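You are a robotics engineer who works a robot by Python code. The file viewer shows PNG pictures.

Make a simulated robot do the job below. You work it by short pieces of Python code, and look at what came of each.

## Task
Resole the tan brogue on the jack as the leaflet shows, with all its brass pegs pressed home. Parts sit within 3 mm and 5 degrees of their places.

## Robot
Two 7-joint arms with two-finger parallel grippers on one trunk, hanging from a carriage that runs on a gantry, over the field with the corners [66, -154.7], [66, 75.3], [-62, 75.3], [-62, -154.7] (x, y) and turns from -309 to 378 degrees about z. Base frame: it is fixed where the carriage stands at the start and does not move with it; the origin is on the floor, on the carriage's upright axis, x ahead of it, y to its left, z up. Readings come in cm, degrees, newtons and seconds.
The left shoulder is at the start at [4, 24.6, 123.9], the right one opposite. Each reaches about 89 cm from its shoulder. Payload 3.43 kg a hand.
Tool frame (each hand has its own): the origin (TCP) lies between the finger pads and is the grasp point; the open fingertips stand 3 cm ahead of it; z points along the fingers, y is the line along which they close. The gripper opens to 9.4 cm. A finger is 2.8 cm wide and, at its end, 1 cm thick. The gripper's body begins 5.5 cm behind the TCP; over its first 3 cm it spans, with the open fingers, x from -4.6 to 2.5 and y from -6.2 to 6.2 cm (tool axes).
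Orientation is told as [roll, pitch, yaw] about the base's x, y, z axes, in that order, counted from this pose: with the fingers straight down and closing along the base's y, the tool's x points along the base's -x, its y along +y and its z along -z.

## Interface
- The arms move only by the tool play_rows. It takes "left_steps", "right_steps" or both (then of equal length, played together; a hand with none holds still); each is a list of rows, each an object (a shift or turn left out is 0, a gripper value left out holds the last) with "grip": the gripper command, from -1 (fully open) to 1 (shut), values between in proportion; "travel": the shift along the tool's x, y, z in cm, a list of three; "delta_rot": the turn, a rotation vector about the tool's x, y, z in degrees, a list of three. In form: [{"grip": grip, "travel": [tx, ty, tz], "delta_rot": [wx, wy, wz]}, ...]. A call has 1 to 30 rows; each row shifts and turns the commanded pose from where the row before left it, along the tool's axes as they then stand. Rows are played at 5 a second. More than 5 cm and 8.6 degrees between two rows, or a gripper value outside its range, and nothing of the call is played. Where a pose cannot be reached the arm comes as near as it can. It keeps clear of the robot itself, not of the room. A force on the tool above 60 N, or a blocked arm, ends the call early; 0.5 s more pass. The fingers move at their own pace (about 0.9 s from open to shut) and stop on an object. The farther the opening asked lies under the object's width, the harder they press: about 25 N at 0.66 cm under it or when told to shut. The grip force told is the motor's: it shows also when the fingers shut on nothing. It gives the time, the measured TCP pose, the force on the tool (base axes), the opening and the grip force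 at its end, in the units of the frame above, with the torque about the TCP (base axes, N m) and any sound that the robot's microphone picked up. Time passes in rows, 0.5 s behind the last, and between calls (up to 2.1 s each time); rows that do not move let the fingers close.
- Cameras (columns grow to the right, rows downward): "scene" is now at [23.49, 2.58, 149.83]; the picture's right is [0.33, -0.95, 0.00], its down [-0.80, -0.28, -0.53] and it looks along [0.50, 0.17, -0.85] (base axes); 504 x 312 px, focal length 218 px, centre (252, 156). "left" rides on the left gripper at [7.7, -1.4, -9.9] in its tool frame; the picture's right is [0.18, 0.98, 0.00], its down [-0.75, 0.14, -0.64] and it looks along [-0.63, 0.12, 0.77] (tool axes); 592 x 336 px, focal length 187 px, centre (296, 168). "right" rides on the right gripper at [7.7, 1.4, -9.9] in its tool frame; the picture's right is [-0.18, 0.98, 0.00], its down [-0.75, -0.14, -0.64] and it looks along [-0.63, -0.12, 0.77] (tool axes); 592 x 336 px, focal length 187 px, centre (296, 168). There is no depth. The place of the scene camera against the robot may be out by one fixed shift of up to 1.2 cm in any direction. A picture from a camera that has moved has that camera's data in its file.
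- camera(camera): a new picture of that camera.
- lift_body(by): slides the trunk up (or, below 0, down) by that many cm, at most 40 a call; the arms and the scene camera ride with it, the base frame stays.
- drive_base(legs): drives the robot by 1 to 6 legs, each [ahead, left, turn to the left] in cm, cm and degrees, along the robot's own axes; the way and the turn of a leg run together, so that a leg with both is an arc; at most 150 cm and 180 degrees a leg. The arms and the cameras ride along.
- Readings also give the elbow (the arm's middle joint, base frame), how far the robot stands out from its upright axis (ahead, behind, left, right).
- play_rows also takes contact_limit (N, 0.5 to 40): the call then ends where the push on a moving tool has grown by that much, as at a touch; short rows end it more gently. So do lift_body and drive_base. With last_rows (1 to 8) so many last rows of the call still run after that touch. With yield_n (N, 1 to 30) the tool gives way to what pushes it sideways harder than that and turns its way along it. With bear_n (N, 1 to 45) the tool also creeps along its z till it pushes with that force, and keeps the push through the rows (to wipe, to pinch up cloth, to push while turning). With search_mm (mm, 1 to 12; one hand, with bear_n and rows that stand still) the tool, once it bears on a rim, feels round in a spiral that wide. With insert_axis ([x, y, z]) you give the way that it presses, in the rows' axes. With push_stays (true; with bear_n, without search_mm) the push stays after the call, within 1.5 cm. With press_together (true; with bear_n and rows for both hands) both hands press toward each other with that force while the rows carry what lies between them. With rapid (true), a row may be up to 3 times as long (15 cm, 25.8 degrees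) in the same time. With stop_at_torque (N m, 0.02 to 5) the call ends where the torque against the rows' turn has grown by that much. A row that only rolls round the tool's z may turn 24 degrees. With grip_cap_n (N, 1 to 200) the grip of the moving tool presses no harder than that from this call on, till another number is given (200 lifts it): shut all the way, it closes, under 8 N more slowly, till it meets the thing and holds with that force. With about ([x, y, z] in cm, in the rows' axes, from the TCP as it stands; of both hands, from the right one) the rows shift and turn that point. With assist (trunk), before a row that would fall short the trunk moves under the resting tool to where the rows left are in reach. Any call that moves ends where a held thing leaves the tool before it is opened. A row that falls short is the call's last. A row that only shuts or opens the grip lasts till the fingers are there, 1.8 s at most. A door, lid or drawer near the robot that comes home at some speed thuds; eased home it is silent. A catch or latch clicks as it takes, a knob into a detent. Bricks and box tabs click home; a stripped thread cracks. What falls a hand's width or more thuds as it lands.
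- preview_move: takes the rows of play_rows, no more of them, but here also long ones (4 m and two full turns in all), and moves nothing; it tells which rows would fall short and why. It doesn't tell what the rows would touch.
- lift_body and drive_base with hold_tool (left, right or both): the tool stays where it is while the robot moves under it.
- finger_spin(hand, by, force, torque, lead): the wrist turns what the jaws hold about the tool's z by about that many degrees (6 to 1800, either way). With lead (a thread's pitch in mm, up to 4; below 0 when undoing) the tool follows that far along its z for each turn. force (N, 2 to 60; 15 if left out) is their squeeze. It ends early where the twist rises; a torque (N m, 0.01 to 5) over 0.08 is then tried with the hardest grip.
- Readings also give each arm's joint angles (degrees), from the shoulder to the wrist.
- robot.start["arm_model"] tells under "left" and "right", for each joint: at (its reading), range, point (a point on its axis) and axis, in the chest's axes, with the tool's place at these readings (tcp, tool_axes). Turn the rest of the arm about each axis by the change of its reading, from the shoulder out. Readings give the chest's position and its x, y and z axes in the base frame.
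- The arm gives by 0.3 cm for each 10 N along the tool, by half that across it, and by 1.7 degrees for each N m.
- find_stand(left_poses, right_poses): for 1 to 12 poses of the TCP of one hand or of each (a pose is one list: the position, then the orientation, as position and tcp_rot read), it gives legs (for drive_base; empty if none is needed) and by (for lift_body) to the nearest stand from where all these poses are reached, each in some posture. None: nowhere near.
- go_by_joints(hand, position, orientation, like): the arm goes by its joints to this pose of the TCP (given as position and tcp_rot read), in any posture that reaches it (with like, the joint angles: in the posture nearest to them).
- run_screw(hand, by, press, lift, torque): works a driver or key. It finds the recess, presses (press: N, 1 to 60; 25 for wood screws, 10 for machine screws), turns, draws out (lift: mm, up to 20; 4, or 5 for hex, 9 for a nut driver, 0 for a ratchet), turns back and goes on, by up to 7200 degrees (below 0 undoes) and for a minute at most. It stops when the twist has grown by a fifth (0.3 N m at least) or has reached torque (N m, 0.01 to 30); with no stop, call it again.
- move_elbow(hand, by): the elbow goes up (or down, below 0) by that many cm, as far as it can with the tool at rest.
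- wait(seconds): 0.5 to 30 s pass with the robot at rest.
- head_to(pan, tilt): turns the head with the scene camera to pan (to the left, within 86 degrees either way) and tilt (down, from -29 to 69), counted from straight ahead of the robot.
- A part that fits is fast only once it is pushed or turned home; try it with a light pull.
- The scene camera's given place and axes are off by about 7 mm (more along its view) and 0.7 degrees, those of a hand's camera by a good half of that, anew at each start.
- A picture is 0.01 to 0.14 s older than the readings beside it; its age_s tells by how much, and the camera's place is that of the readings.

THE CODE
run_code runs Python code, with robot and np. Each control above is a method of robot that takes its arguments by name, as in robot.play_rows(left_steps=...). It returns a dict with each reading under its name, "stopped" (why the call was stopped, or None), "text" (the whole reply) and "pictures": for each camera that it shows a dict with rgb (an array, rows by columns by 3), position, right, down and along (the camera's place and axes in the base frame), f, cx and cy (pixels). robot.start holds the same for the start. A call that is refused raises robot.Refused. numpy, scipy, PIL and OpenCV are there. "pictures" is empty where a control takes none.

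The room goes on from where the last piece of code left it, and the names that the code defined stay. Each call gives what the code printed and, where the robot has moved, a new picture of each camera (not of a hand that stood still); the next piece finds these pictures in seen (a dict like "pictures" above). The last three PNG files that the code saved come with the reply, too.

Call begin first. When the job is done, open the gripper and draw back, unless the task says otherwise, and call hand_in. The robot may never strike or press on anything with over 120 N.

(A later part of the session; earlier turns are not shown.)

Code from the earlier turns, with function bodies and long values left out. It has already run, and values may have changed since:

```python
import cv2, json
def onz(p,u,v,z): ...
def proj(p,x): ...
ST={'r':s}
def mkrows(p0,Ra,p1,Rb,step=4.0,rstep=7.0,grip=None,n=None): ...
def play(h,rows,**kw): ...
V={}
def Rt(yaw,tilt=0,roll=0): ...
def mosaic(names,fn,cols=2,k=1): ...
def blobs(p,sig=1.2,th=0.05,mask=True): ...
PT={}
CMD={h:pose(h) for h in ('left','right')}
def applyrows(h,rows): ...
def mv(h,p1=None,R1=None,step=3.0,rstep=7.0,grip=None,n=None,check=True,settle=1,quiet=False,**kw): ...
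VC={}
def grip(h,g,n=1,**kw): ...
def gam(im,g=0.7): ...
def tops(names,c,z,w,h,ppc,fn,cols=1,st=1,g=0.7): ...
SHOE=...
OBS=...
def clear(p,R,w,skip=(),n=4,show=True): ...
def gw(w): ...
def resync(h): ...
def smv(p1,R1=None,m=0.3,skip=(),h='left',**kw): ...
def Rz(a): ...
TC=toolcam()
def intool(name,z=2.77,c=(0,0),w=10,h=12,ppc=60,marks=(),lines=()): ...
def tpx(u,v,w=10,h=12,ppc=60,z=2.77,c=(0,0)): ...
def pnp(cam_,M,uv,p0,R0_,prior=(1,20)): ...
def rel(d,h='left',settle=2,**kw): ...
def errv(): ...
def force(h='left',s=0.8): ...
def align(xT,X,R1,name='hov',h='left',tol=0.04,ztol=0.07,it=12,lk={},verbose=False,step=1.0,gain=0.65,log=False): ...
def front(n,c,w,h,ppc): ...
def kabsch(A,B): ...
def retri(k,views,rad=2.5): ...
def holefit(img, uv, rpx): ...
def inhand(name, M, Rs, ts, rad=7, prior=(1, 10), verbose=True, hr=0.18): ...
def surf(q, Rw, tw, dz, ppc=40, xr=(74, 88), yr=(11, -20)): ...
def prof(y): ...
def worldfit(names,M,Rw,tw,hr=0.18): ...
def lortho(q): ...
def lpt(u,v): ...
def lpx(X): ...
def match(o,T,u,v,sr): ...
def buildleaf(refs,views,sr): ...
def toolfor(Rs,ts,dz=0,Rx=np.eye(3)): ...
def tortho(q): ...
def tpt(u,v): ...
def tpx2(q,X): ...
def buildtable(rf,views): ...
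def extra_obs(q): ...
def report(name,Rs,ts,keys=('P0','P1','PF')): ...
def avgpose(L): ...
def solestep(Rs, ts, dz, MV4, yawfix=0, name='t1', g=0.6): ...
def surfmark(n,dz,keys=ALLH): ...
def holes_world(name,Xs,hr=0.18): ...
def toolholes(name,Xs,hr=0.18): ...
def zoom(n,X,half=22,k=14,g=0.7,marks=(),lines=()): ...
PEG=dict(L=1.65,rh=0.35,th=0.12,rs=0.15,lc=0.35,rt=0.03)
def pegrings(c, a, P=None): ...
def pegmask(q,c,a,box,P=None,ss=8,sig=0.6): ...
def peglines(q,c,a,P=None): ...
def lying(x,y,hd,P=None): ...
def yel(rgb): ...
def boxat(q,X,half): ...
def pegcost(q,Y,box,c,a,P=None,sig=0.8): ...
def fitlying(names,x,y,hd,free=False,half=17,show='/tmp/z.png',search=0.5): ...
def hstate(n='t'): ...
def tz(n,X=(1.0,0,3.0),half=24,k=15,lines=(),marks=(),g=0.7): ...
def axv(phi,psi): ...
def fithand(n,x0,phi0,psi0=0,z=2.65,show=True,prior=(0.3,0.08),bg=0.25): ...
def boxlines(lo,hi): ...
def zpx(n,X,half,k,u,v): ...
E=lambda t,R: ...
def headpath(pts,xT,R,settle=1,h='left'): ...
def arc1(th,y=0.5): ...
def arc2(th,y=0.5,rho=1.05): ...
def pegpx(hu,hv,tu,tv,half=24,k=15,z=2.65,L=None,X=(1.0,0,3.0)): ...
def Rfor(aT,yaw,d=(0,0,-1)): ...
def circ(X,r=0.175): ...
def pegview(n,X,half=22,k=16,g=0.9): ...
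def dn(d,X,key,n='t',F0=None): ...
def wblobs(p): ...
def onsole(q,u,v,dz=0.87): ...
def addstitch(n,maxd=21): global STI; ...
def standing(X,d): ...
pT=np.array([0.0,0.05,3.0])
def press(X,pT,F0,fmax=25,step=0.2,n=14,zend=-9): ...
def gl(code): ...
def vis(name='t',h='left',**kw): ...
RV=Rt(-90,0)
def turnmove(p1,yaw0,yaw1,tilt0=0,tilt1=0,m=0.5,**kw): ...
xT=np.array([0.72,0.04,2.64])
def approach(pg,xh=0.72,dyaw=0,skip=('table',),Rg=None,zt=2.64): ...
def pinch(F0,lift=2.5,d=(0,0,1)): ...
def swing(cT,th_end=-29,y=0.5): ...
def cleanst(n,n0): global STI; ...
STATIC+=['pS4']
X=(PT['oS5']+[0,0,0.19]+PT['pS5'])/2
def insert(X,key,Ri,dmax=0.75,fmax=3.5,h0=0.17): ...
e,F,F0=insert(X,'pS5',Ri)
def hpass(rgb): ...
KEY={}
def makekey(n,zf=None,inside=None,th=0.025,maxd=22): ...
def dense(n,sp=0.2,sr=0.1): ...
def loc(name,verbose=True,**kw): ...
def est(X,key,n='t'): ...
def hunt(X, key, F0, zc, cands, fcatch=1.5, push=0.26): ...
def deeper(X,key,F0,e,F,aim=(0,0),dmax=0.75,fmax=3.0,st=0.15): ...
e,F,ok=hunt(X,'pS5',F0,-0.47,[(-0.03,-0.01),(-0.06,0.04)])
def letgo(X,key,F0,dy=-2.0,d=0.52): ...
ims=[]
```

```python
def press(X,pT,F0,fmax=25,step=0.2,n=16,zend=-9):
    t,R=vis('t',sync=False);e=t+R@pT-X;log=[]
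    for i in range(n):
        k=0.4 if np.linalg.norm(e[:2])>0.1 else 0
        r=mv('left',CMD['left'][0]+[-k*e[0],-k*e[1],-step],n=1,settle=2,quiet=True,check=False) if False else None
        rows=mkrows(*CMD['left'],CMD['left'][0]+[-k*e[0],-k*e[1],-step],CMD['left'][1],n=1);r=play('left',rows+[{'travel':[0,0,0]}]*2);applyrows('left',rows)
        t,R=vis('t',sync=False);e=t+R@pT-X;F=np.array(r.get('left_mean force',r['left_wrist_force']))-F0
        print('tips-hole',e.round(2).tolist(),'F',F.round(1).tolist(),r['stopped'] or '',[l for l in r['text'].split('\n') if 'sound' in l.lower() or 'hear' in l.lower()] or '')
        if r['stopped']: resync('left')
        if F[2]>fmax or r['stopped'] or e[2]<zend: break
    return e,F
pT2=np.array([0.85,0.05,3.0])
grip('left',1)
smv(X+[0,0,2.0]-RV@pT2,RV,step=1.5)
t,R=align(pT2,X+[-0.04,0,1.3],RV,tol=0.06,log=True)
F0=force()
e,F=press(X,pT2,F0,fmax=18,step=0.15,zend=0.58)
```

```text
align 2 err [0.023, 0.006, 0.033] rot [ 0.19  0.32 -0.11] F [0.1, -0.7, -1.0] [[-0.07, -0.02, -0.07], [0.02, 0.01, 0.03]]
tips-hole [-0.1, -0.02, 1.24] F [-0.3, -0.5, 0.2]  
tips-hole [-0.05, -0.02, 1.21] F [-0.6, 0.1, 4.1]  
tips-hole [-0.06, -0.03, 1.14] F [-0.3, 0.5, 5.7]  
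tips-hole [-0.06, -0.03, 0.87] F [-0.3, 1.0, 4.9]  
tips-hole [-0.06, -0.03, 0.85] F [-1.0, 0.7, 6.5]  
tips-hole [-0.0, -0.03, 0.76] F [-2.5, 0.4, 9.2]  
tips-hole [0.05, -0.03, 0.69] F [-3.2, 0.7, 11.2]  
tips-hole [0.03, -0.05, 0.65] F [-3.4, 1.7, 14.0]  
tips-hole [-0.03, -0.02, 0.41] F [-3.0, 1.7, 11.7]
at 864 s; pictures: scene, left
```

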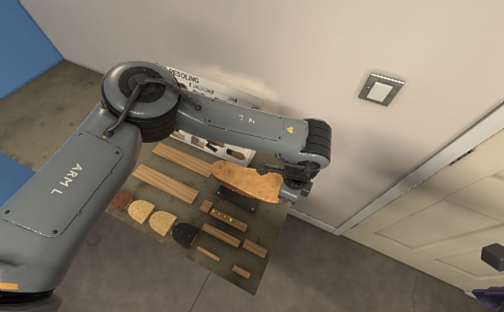

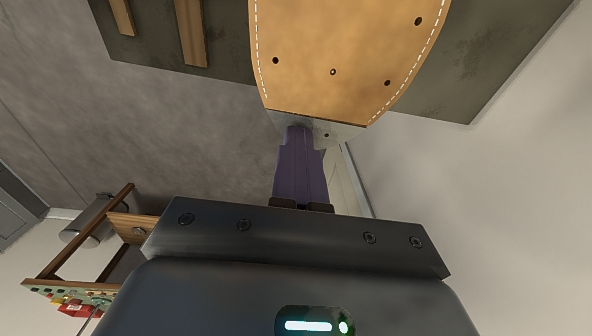

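```python
r=rel([0,0,3.2],n=4);resync('left')
vis('t',verbose=True)
im0=zoom('t',X,half=18,k=13,g=0.9)[0]
smv([72,-12,106],Rt(-70,-5),step=3)
smv([68,-4,100],Rt(-10,-10),step=3)
smv([71,-3,91],Rt(0,-15),step=3,settle=3)
vis('a1',verbose=True)
smv([71,3,91],Rt(0,-15),step=3,settle=3)
vis('a2',verbose=True)
tops(['a1','a2'],[73.5,0],80.2,18,8,80,'/tmp/z.png')
```

```text
t n (3, 0, 16) med 0.28 ex [-0.04  0.02  0.04 -0.01  0.04  0.11] tool [ 79.47 -17.65 103.64] [ -0.04  -0.12 -90.09]
a1 n (2, 0, 0) med 0.06 ex [-0.02  0.04  0.03  0.05  0.01  0.03] tool [70.97 -3.05 90.64] [  0.4  -15.19  -0.29]
a2 n (0, 0, 0) med 0.0 ex [0. 0. 0. 0. 0. 0.] tool [70.89  3.04 91.14] [  0.35 -15.12   0.1 ]
at 872 s; pictures: scene, left, z.png
```

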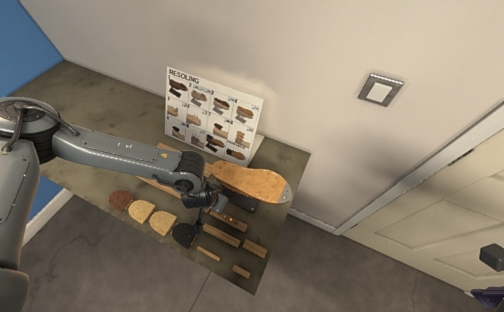

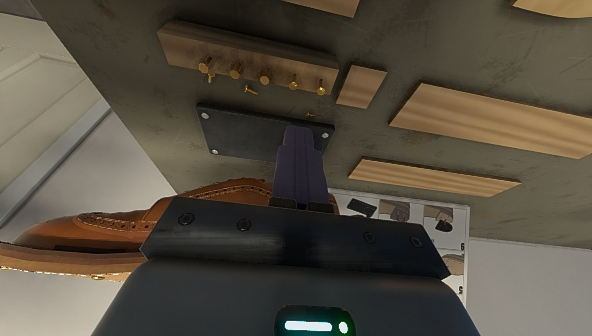

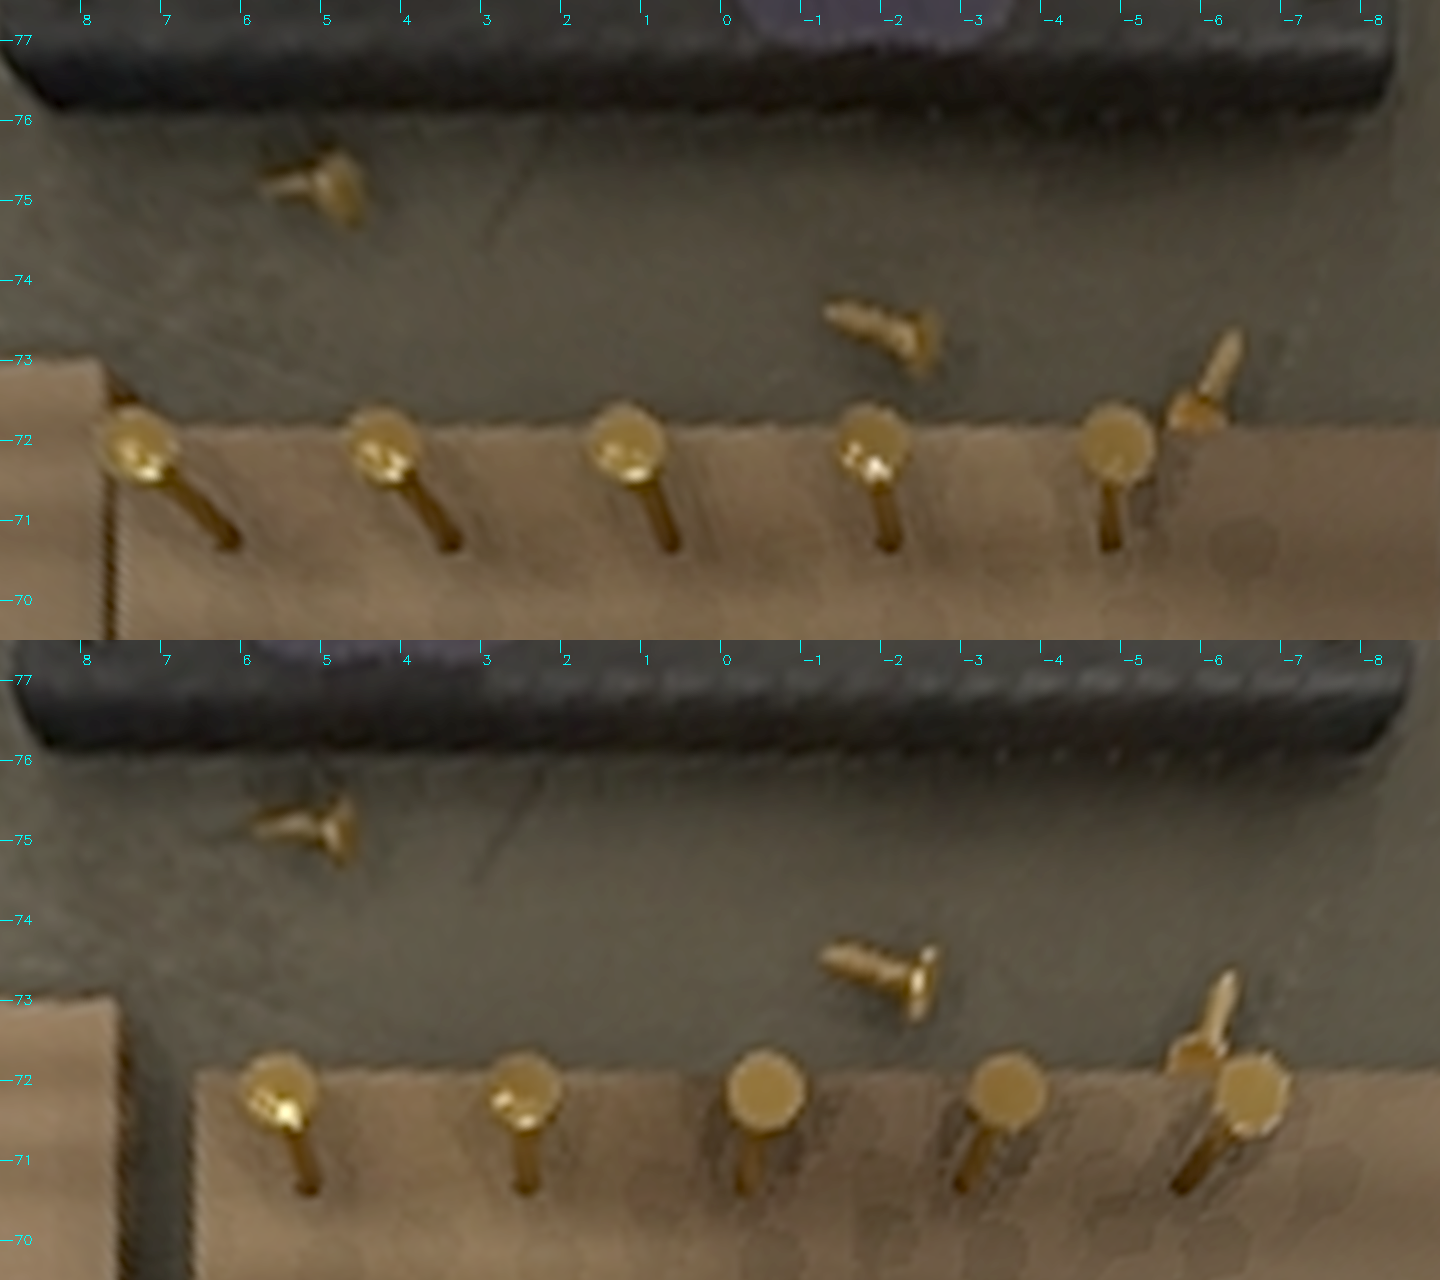

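```python
P3=fitlying(['a1','a2'],75.13,4.7,88,show='/tmp/z1.png',search=0.2);P4=fitlying(['a1','a2'],73.25,-2.5,76,show='/tmp/z2.png',search=0.2)
print(np.round(SHOE[::max(1,len(SHOE)//40)],1).tolist())
c,a_=lying(88.9,9.3,150)
for yaw in (-30,-38,-45):
    for tl in (0,5):
        R_=Rt(yaw,tl);print(yaw,tl,end=' ');clear(c-R_@np.array([0.72,0,2.64]),R_,1.6,skip=('table',),n=3)
```

```text
peg head [74.962, 4.658, 80.355] hd 70.8 [] cost 0.292
peg head [73.054, -2.519, 80.355] hd 65.4 [] cost 0.479
[[80.5, 9.9], [78.6, 9.2], [77.3, 7.5], [76.7, 5.0], [76.6, 2.0], [76.3, -2.0], [75.6, -6.0], [75.3, -10.0], [75.9, -14.0], [77.6, -16.8], [79.2, -18.1], [80.7, -18.5], [82.3, -18.1], [83.9, -16.8], [85.7, -14.0], [86.3, -10.0], [85.5, -6.0], [84.4, -2.0], [84.3, 2.0], [84.2, 5.0], [83.6, 7.5], [82.3, 9.2]]
-30 0 [(-0.16, 'body', 'shoe'), (-0.01, 'fingers', 'leaflet'), (0.09, 'cam', 'shoe')]
-30 5 [(-0.07, 'fingers', 'leaflet'), (0.09, 'cam', 'shoe'), (0.45, 'body', 'shoe')]
-38 0 [(-0.54, 'body', 'shoe'), (-0.05, 'fingers', 'leaflet'), (0.48, 'body', 'post')]
-38 5 [(-0.12, 'fingers', 'leaflet'), (-0.1, 'body', 'shoe'), (0.32, 'body', 'leaflet')]
-45 0 [(-0.77, 'body', 'shoe'), (-0.05, 'fingers', 'leaflet'), (0.08, 'body', 'post')]
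-45 5 [(-0.4, 'body', 'shoe'), (-0.12, 'fingers', 'leaflet'), (0.12, 'body', 'leaflet')]
at 872 s; pictures: z1.png, z2.png
```

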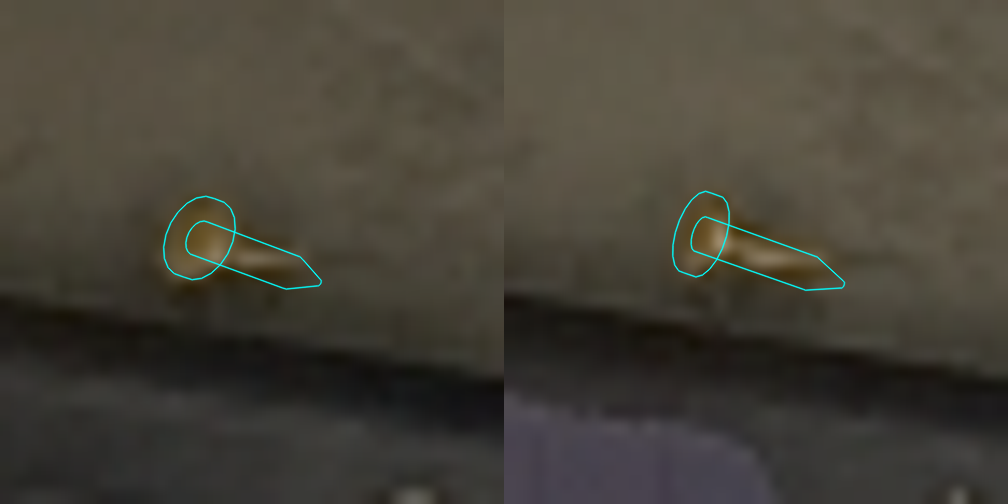

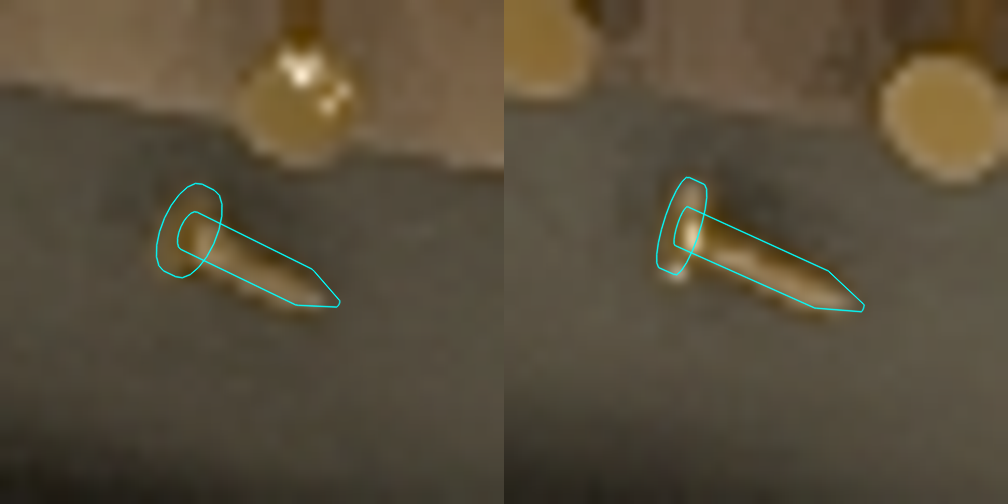

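```python
Rs_=Rt(-6,0)
for p_ in [[88.9,13.3,83.1],[88.7,16,86],[88.4,18.6,83.1]]: print(p_,end=' ');clear(np.array(p_),Rs_,9.4,skip=('table',))
smv([68,8,100],Rt(-6,-5),step=3)
smv([76,20,104],Rs_,step=3)
grip('left',-1,grip_cap_n=200)
smv([87.5,19,98],Rs_,step=3)
smv([88.3,17,89],Rs_,step=3,settle=3)
vis('a3',verbose=True);print(ST['r']['left_joint angles'])
P6=fitlying(['a3'],88.9,9.3,150,show='/tmp/z1.png')
tops(['a3'],[88,13],80.1,16,12,70,'/tmp/z.png')
```

```text
[88.9, 13.3, 83.1] [(0.71, 'fingers', 'leaflet'), (0.98, 'cam', 'shoe'), (1.4, 'fingers', 'mid'), (1.85, 'body', 'shoe')]
[88.7, 16, 86] [(2.33, 'fingers', 'leaflet'), (2.42, 'fingers', 'mid'), (2.96, 'body', 'shoe'), (3.26, 'fingers', 'jack')]
[88.4, 18.6, 83.1] [(0.9, 'fingers', 'mid'), (1.14, 'fingers', 'leaflet'), (2.99, 'body', 'leaflet'), (4.45, 'body', 'shoe')]
a3 n (0, 9, 0) med 0.12 ex [ 0.01  0.01  0.06 -0.   -0.04  0.01] tool [88.26 16.88 88.96] [ 0.    0.03 -6.  ]
[81.8, 32.9, -120.0, 51.6, -58.0, 14.9, 108.6]
peg head [88.759, 9.272, 80.355] hd 142.2 [] cost 0.373
at 880 s; pictures: scene, left, z1.png, z.png
```

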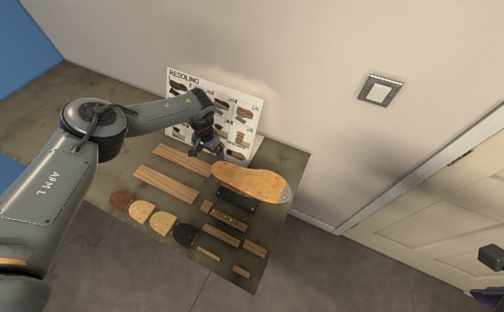

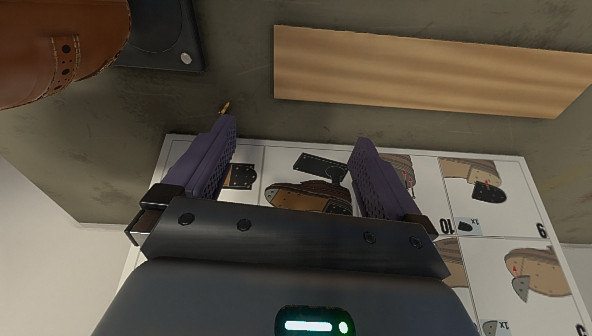

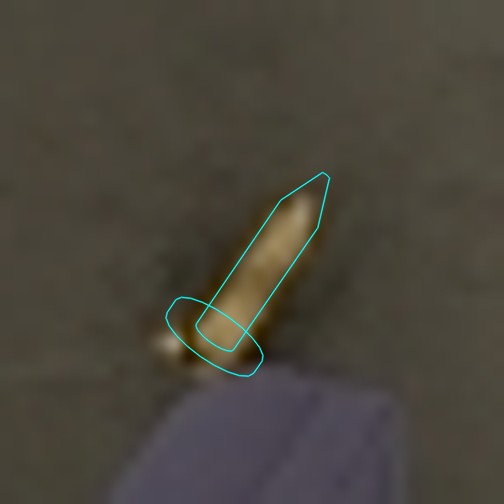

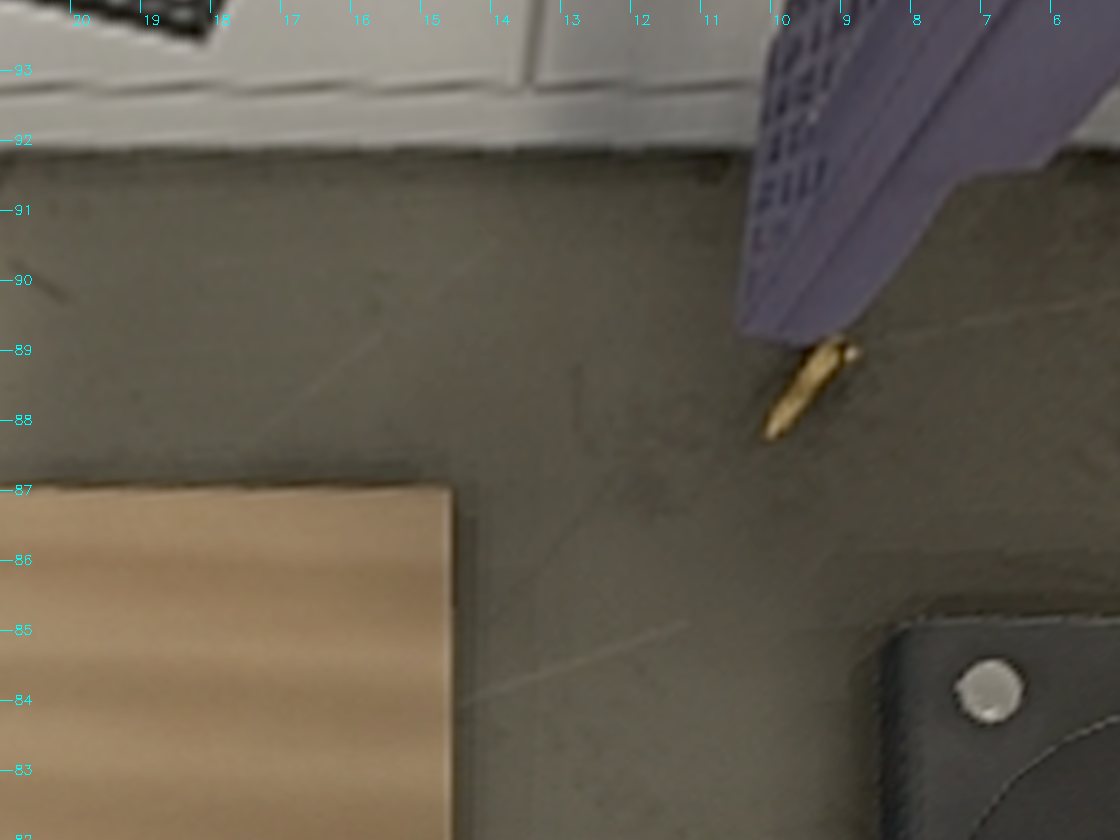

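```python
OBS['mid']=((81,14.5,80),(86.85,43.5,80.85))
Rs_=Rt(-6,0,0.8);fT=np.array([0,-4.8,3.0])
smv([88.8,15,86],Rs_,step=2)
smv(np.array([88.45,8.5,81.6])-Rs_@fT,Rs_,step=1,settle=2)
t,R=vis('t',verbose=True);print(t+R@fT,force())
align(fT,[88.45,8.5,80.9],Rs_,tol=0.1,it=4);print(VC['hov']['n'])
F0=force()
rel([0,0,-0.7],n=2)
for i in range(5):
    t,R=vis('t',sync=False);F=force(s=0.5)-F0;print(t+R@fT,F,VC['t']['n'])
    if F[2]>0.8 or (t+R@fT)[2]<79.95: break
    rel([0,0,-0.08],n=1)
mosaic([zoom('t',[88.5,9.3,80.3],half=30,k=14,lines=peglines(VC['t'],*lying(*P6)))[0]],'/tmp/z.png',1)
```

```text
t n (0, 9, 0) med 0.08 ex [-0.01 -0.01 -0.08 -0.05  0.06 -0.  ] tool [89.07 13.12 84.82] [ 0.67 -0.07 -5.95]
[88.58  8.38 81.77] [-0.18 -0.11 -0.15]
align 2 err [0.038, -0.039, 0.017] rot [-0.17 -0.11  0.05] F [-0.3, -0.5, 0.1] 
(0, 7, 0)
[88.49  8.5  80.29] [ 0.1   0.44 -0.28] (0, 8, 0)
[88.54  8.67 80.16] [ 0.06  0.6  -0.07] (0, 7, 0)
[88.42  8.61 80.06] [-0.29  0.57  0.22] (0, 6, 0)
[88.43  8.62 80.02] [0.18 0.61 1.11] (0, 6, 0)
at 889 s; pictures: scene, left, z.png
```

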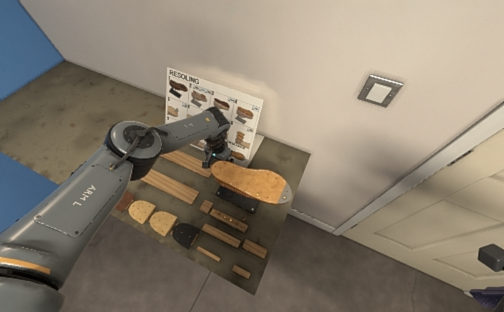

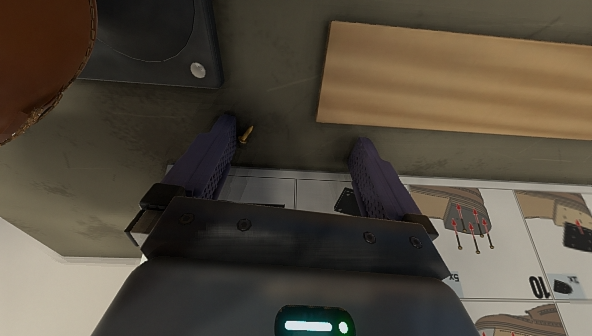

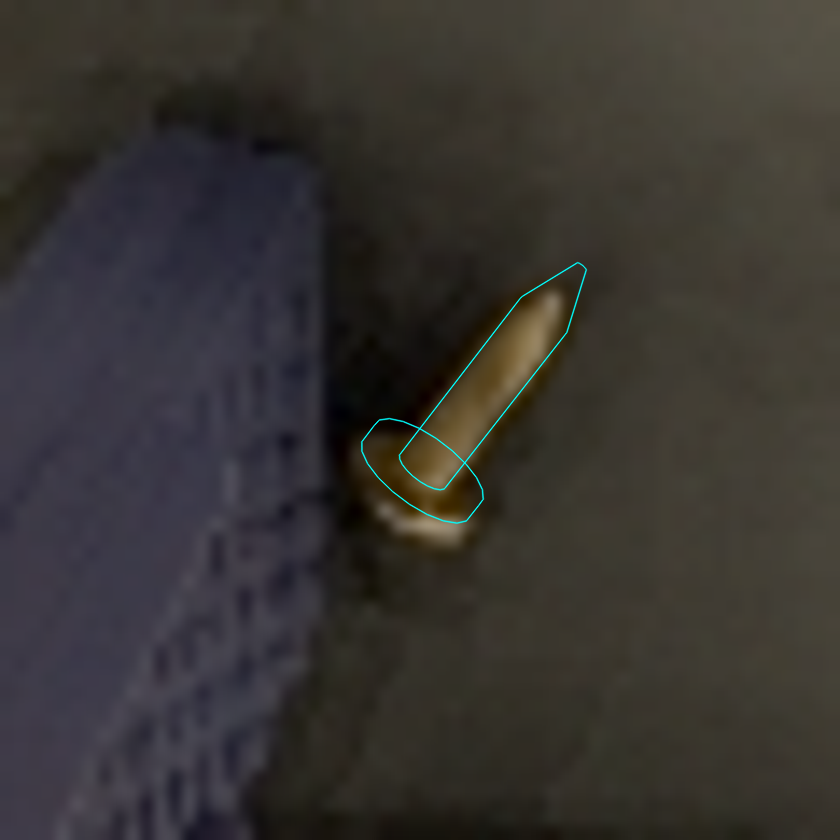

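```python
rel([0,0,0.08],n=1)
r=rel([0.1,2.5,0],n=12);t,R=vis('t',sync=False);print(t+R@fT,force(s=0.5)-F0,VC['t']['n'])
mosaic([zoom('t',t+R@fT+[0,0.7,0.3],half=30,k=14)[0]],'/tmp/z.png',1)
```

```text
[88.56 11.21 80.05] [0.03 0.36 0.01] (0, 3, 0)
at 893 s; pictures: scene, left, z.png
```

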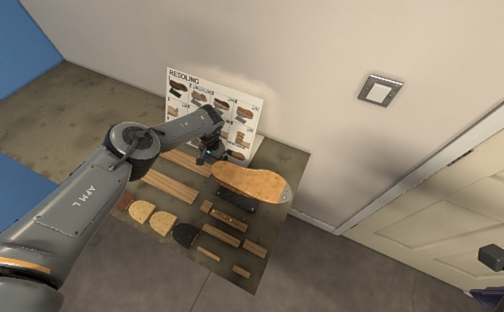

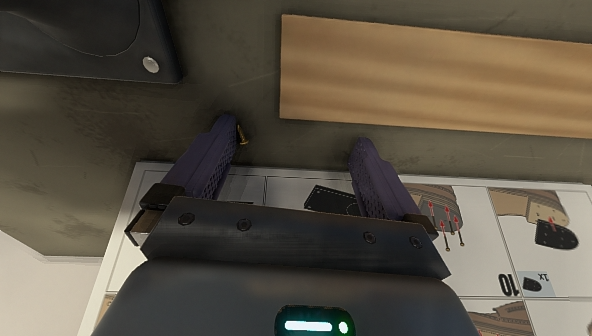

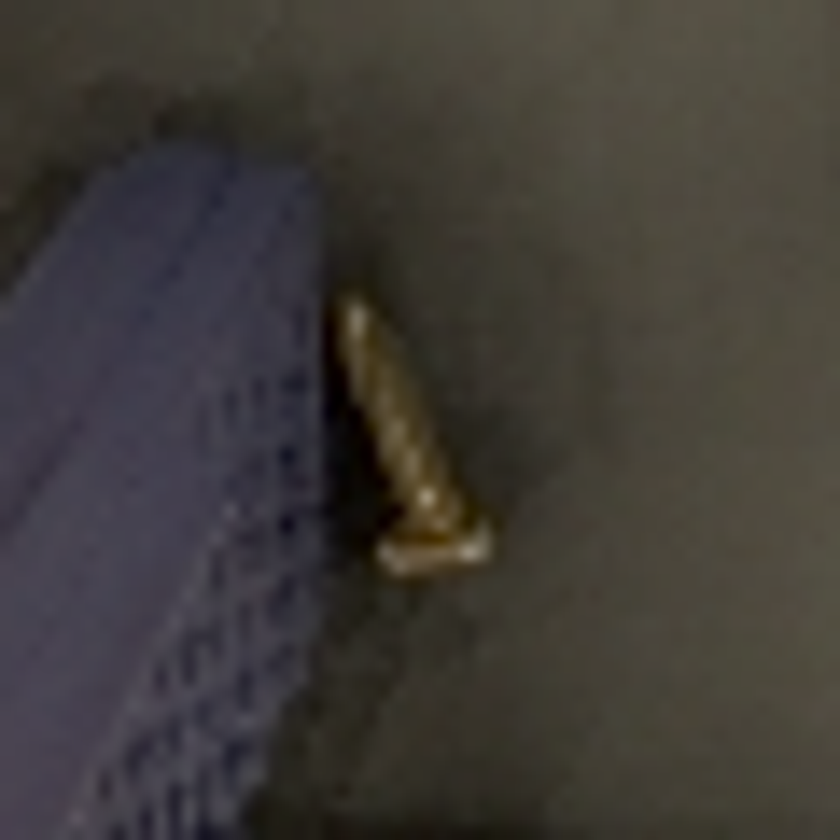

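```python
r=rel([0.25,3.5,0.0],n=14);t,R=vis('t0',sync=False);print(t+R@fT,force(s=0.5)-F0,VC['t0']['n']);im0=zoom('t0',t+R@fT+[0,0.7,0.3],half=30,k=11)[0]
r=rel([88.8-(t+R@fT)[0],3.5,np.clip(80.07-(t+R@fT)[2],-0.08,0.08)],n=14);t,R=vis('t',sync=False);print(t+R@fT,force(s=0.5)-F0,VC['t']['n'])
mosaic([im0,zoom('t',t+R@fT+[0,0.7,0.3],half=30,k=11)[0]],'/tmp/z.png',2)
```

```text
[88.86 14.62 80.13] [-0.52  0.36 -0.12] (0, 6, 0)
[88.85 18.19 80.01] [0.16 0.32 0.29] (0, 10, 0)
at 901 s; pictures: scene, left, z.png
```

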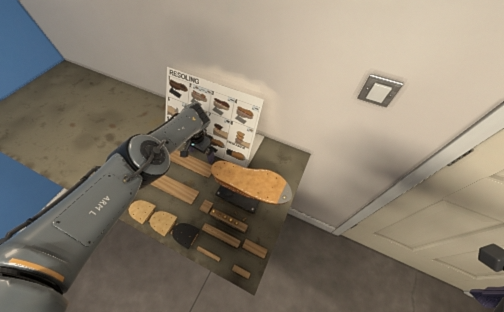

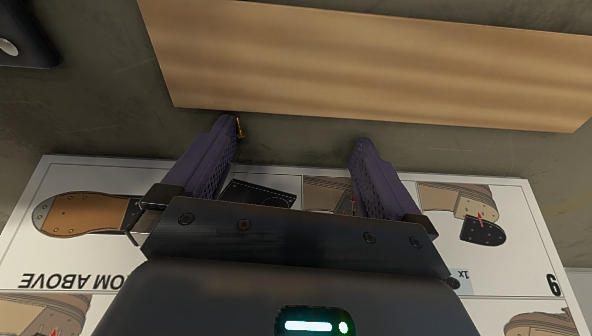

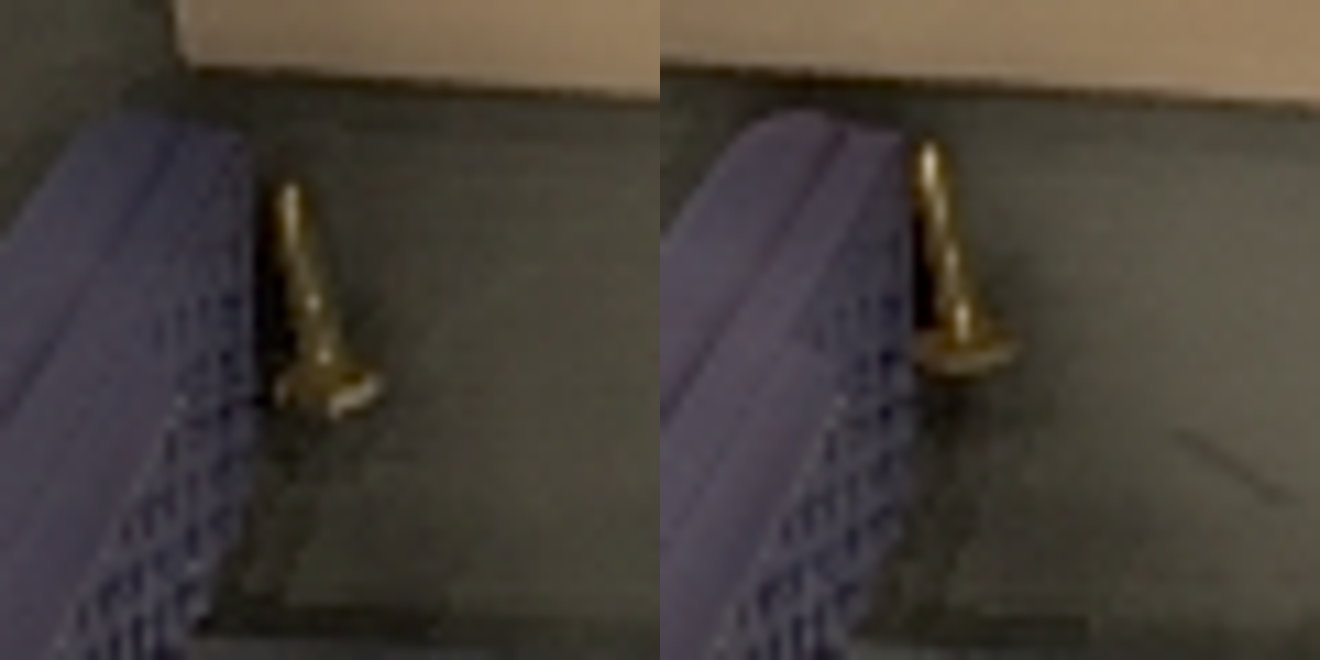

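```python
rel([0,-0.4,0.1],n=2);rel([0,0,3],n=3)
grip('left',gw(1.5))
pg=(89.0,18.6,186);c,a_=lying(*pg);Rp=Rt(6,0)
smv(c+[0,0,3]-Rp@xT,Rp,step=2,settle=3)
vis('t',verbose=True)
pg=fitlying(['t'],*pg)
```

```text
t n (0, 8, 0) med 0.12 ex [-0.02  0.03  0.03 -0.01 -0.01 -0.  ] tool [89.67 18.81 86.06] [-0.13 -0.1   6.18]
peg head [88.867, 18.732, 80.355] hd 188.0 [] cost 0.275
at 906 s; pictures: scene, left, z.png
```

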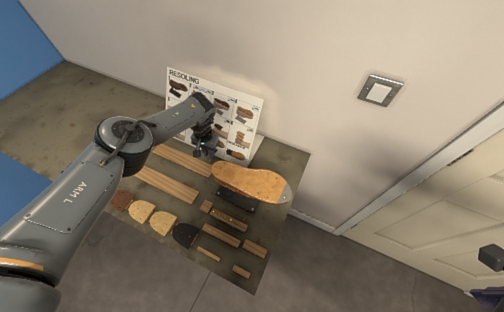

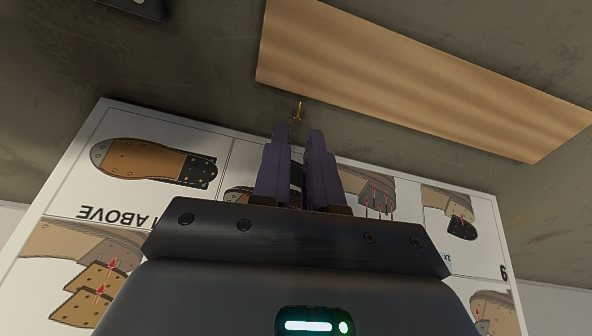

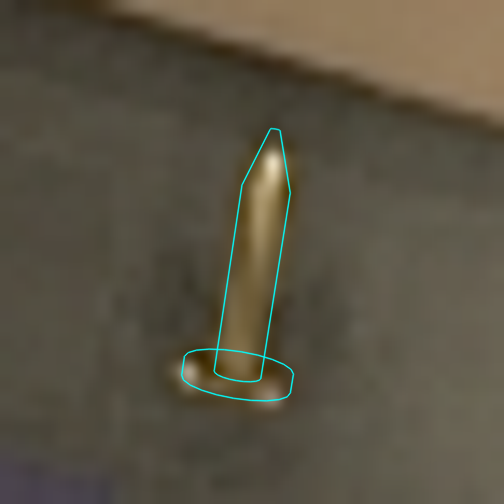

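```python
pg,F0,hT=approach(pg,xh=0.75)
```

```text
[(0.34, 'fingers', 'leaflet'), (1.12, 'fingers', 'mid'), (1.82, 'body', 'leaflet'), (4.26, 'cam', 'shoe')]
align 1 err [-0.002, 0.107, 0.054] rot [-0.07 -0.03  0.01] F [0.3, 0.7, -0.2] 
peg head [88.827, 18.73, 80.355] hd 187.6 [] cost 0.387
align 3 err [-0.003, -0.025, -0.032] rot [-0.09 -0.03 -0.14] F [0.5, -0.7, 0.8] 
tip z 80.185 head [0.66 0.06 2.83] F [ 0.08  0.15 -0.01]
tip z 80.065 head [0.67 0.07 2.71] F [-0.47 -0.2  -0.21]
tip z 80.004 head [0.7  0.08 2.65] F [-0.28 -0.38  0.68]
at 913 s; pictures: scene, left, z.png
```

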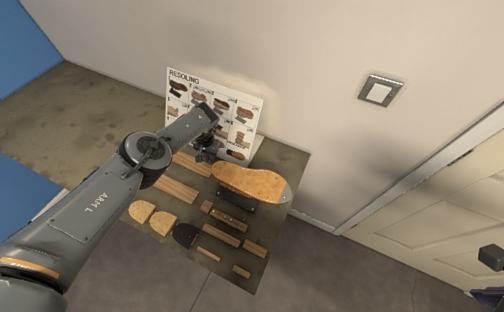

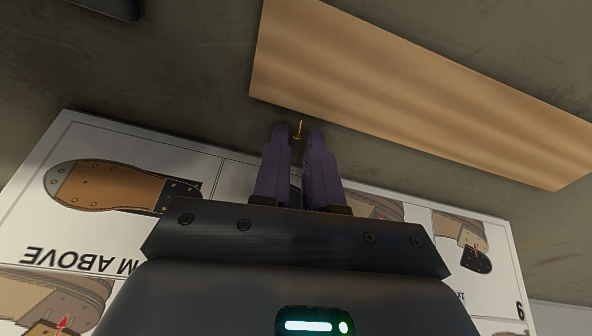

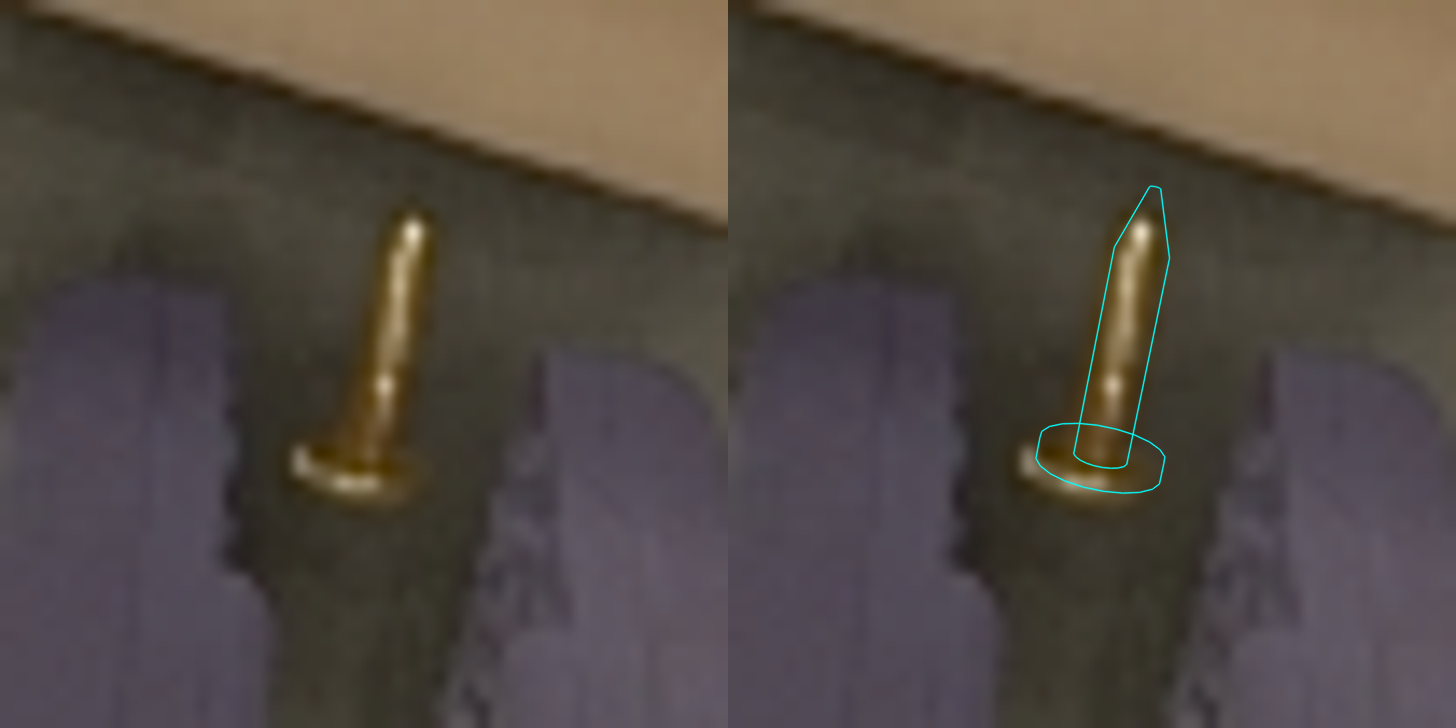

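```python
pinch(F0)
```

```text
0.61 9.1 None
0.61 8.7 None
at 919 s; pictures: scene, left, z.png
```

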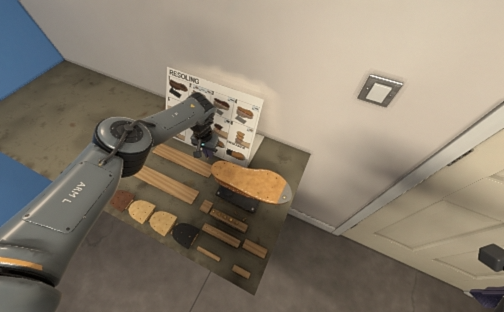

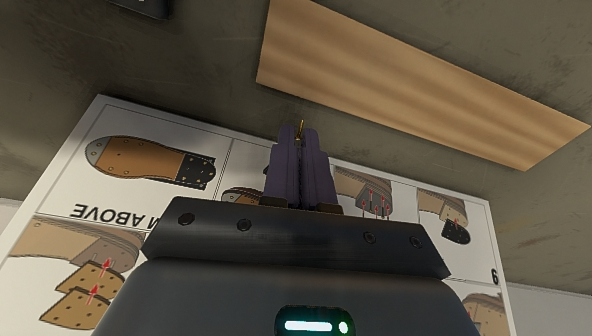

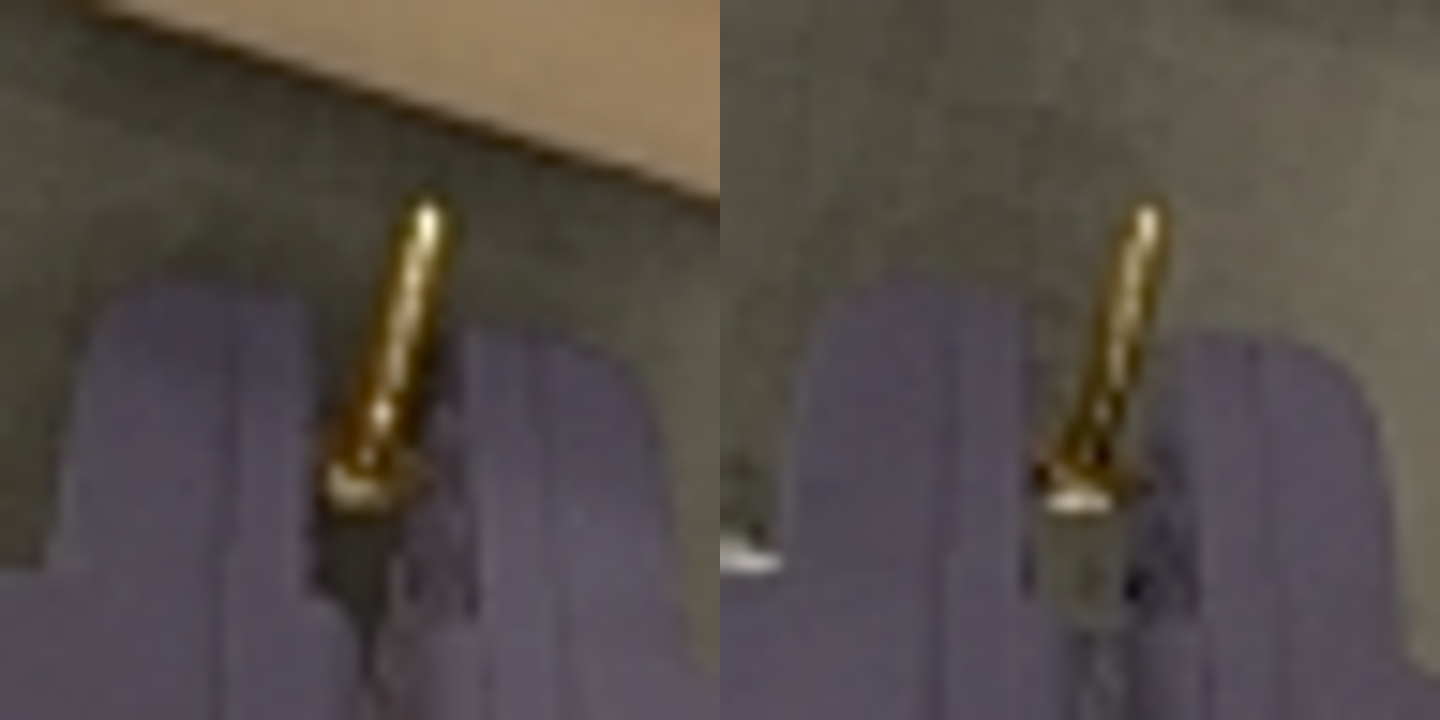

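```python
c1,_=pegpx(365,476,430,195,z=2.65)
smv([86,22,92],Rt(0,0),step=2.5)
smv([68,20,93],Rt(0,-5),step=3)
smv([60,5,90],Rt(0,-20),step=3)
th=swing(c1,th_end=-27)
```

```text
head [0.604, 0.073, 2.65] phi 41.1 psi 5.1 tip [1.729, 0.208, 3.633]
align 5 err [0.028, 0.037, -0.051] rot [ 0.23  0.04 -0.09] F [0.0, -0.5, 0.0] 
head [57.64  0.52 81.86] theta 15.3 w 0.61 F [ 0.04 -0.43  0.29]
head [56.9   0.5  81.89] theta -23.3 w 0.61 F [0.37 0.24 0.79]
at 935 s; pictures: scene, left, z1.png, z.png
```

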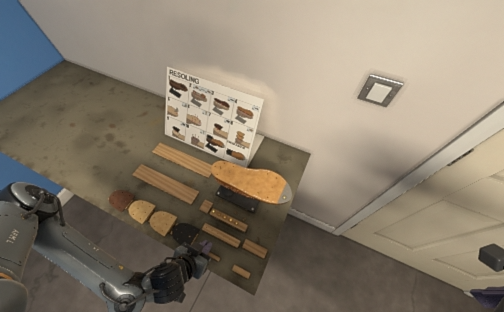

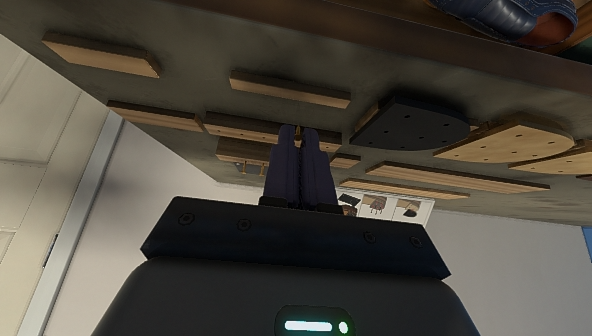

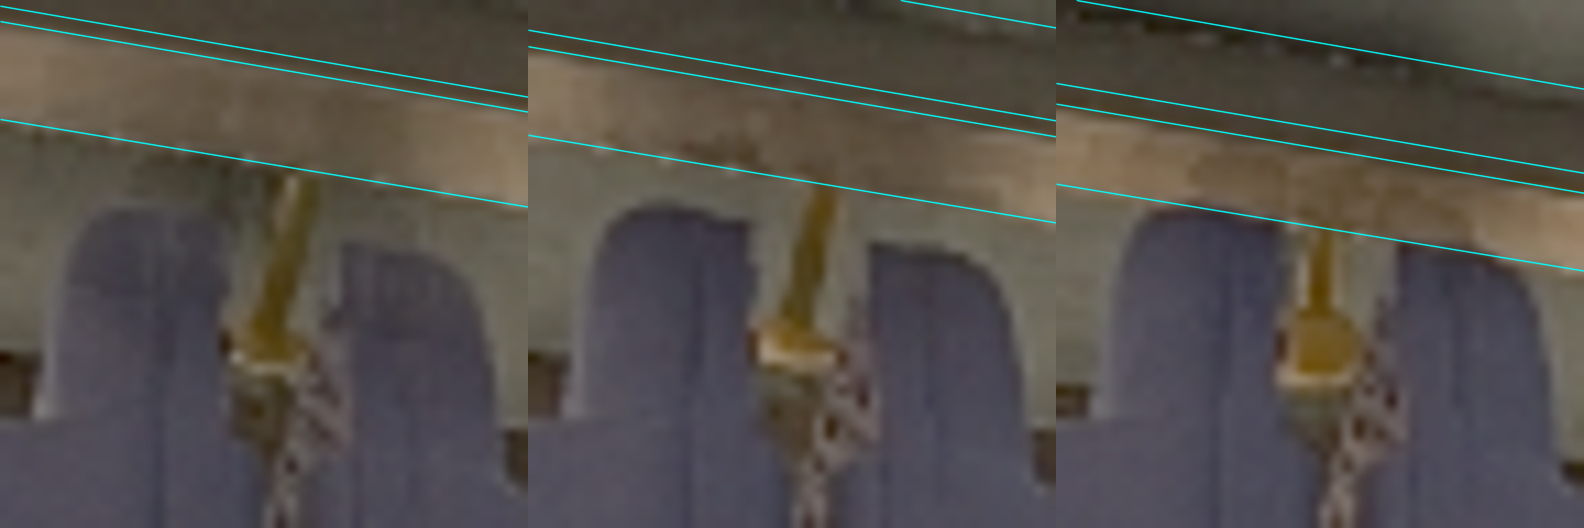

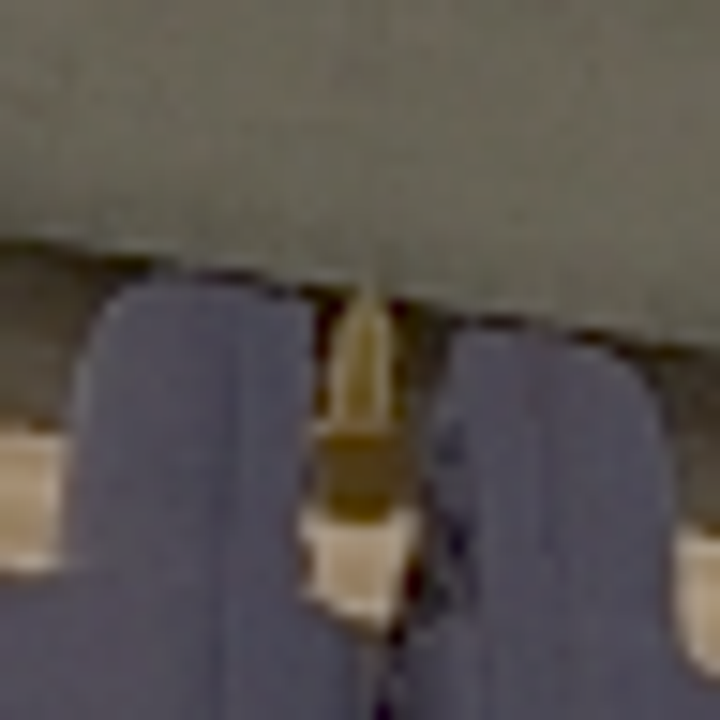

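```python
def carry(X,cT,aT,key):
    tT=cT+aT*PEG['L'];Ri=Rfor(aT,-90)
    smv(np.array([59.5,-3,87])-Rt(-15,-15)@cT,Rt(-15,-15),step=2,rstep=6,settle=2)
    vis('ih')
    smv([62,-8,100],Rt(-55,-8),step=2.5,rstep=6)
    smv([71,(X[1]-8)/2,106],Ri,step=2.5,rstep=6)
    smv(X+[0,0,2.8]-Ri@tT,Ri,step=2,settle=2)
    KEY.clear();t,R=vis('t1',verbose=True)
    t,R=align(tT,X+[0,0,1.0],Ri,log=True,tol=0.1,ztol=0.1,it=3);print(VC['hov']['n'],ST['r']['left_grip_width'])
    mosaic([tz('ih',half=22,k=16,g=0.6),tz('ih',half=22,k=16,g=0.6,lines=peglines(TC,cT,aT))]+pegview('hov',X),'/tmp/z.png',2)
cT,aT=pegpx(365,477,370,285,z=2.65);tT=cT+aT*PEG['L']
X=PT['oS4']+[0,0,0.19]
carry(X,cT,aT,'pS4')
```

```text
head [0.598, 0.074, 2.65] phi 77.1 psi -0.9 tip [0.934, 0.05, 4.112]
t1 n (2, 0, 20) med 0.24 ex [-0.07  0.01 -0.02 -0.03  0.04  0.02] tool [ 81.78 -16.91 104.38] [  1.   -12.85 -89.93]
align 2 err [0.018, -0.007, 0.024] rot [ 0.1  -0.02  0.03] F [0.3, -0.1, 0.0] [[-0.17, -0.04, 0.01], [0.02, -0.01, 0.02]]
(2, 0, 14) 0.61
at 945 s; pictures: scene, left, z.png
```

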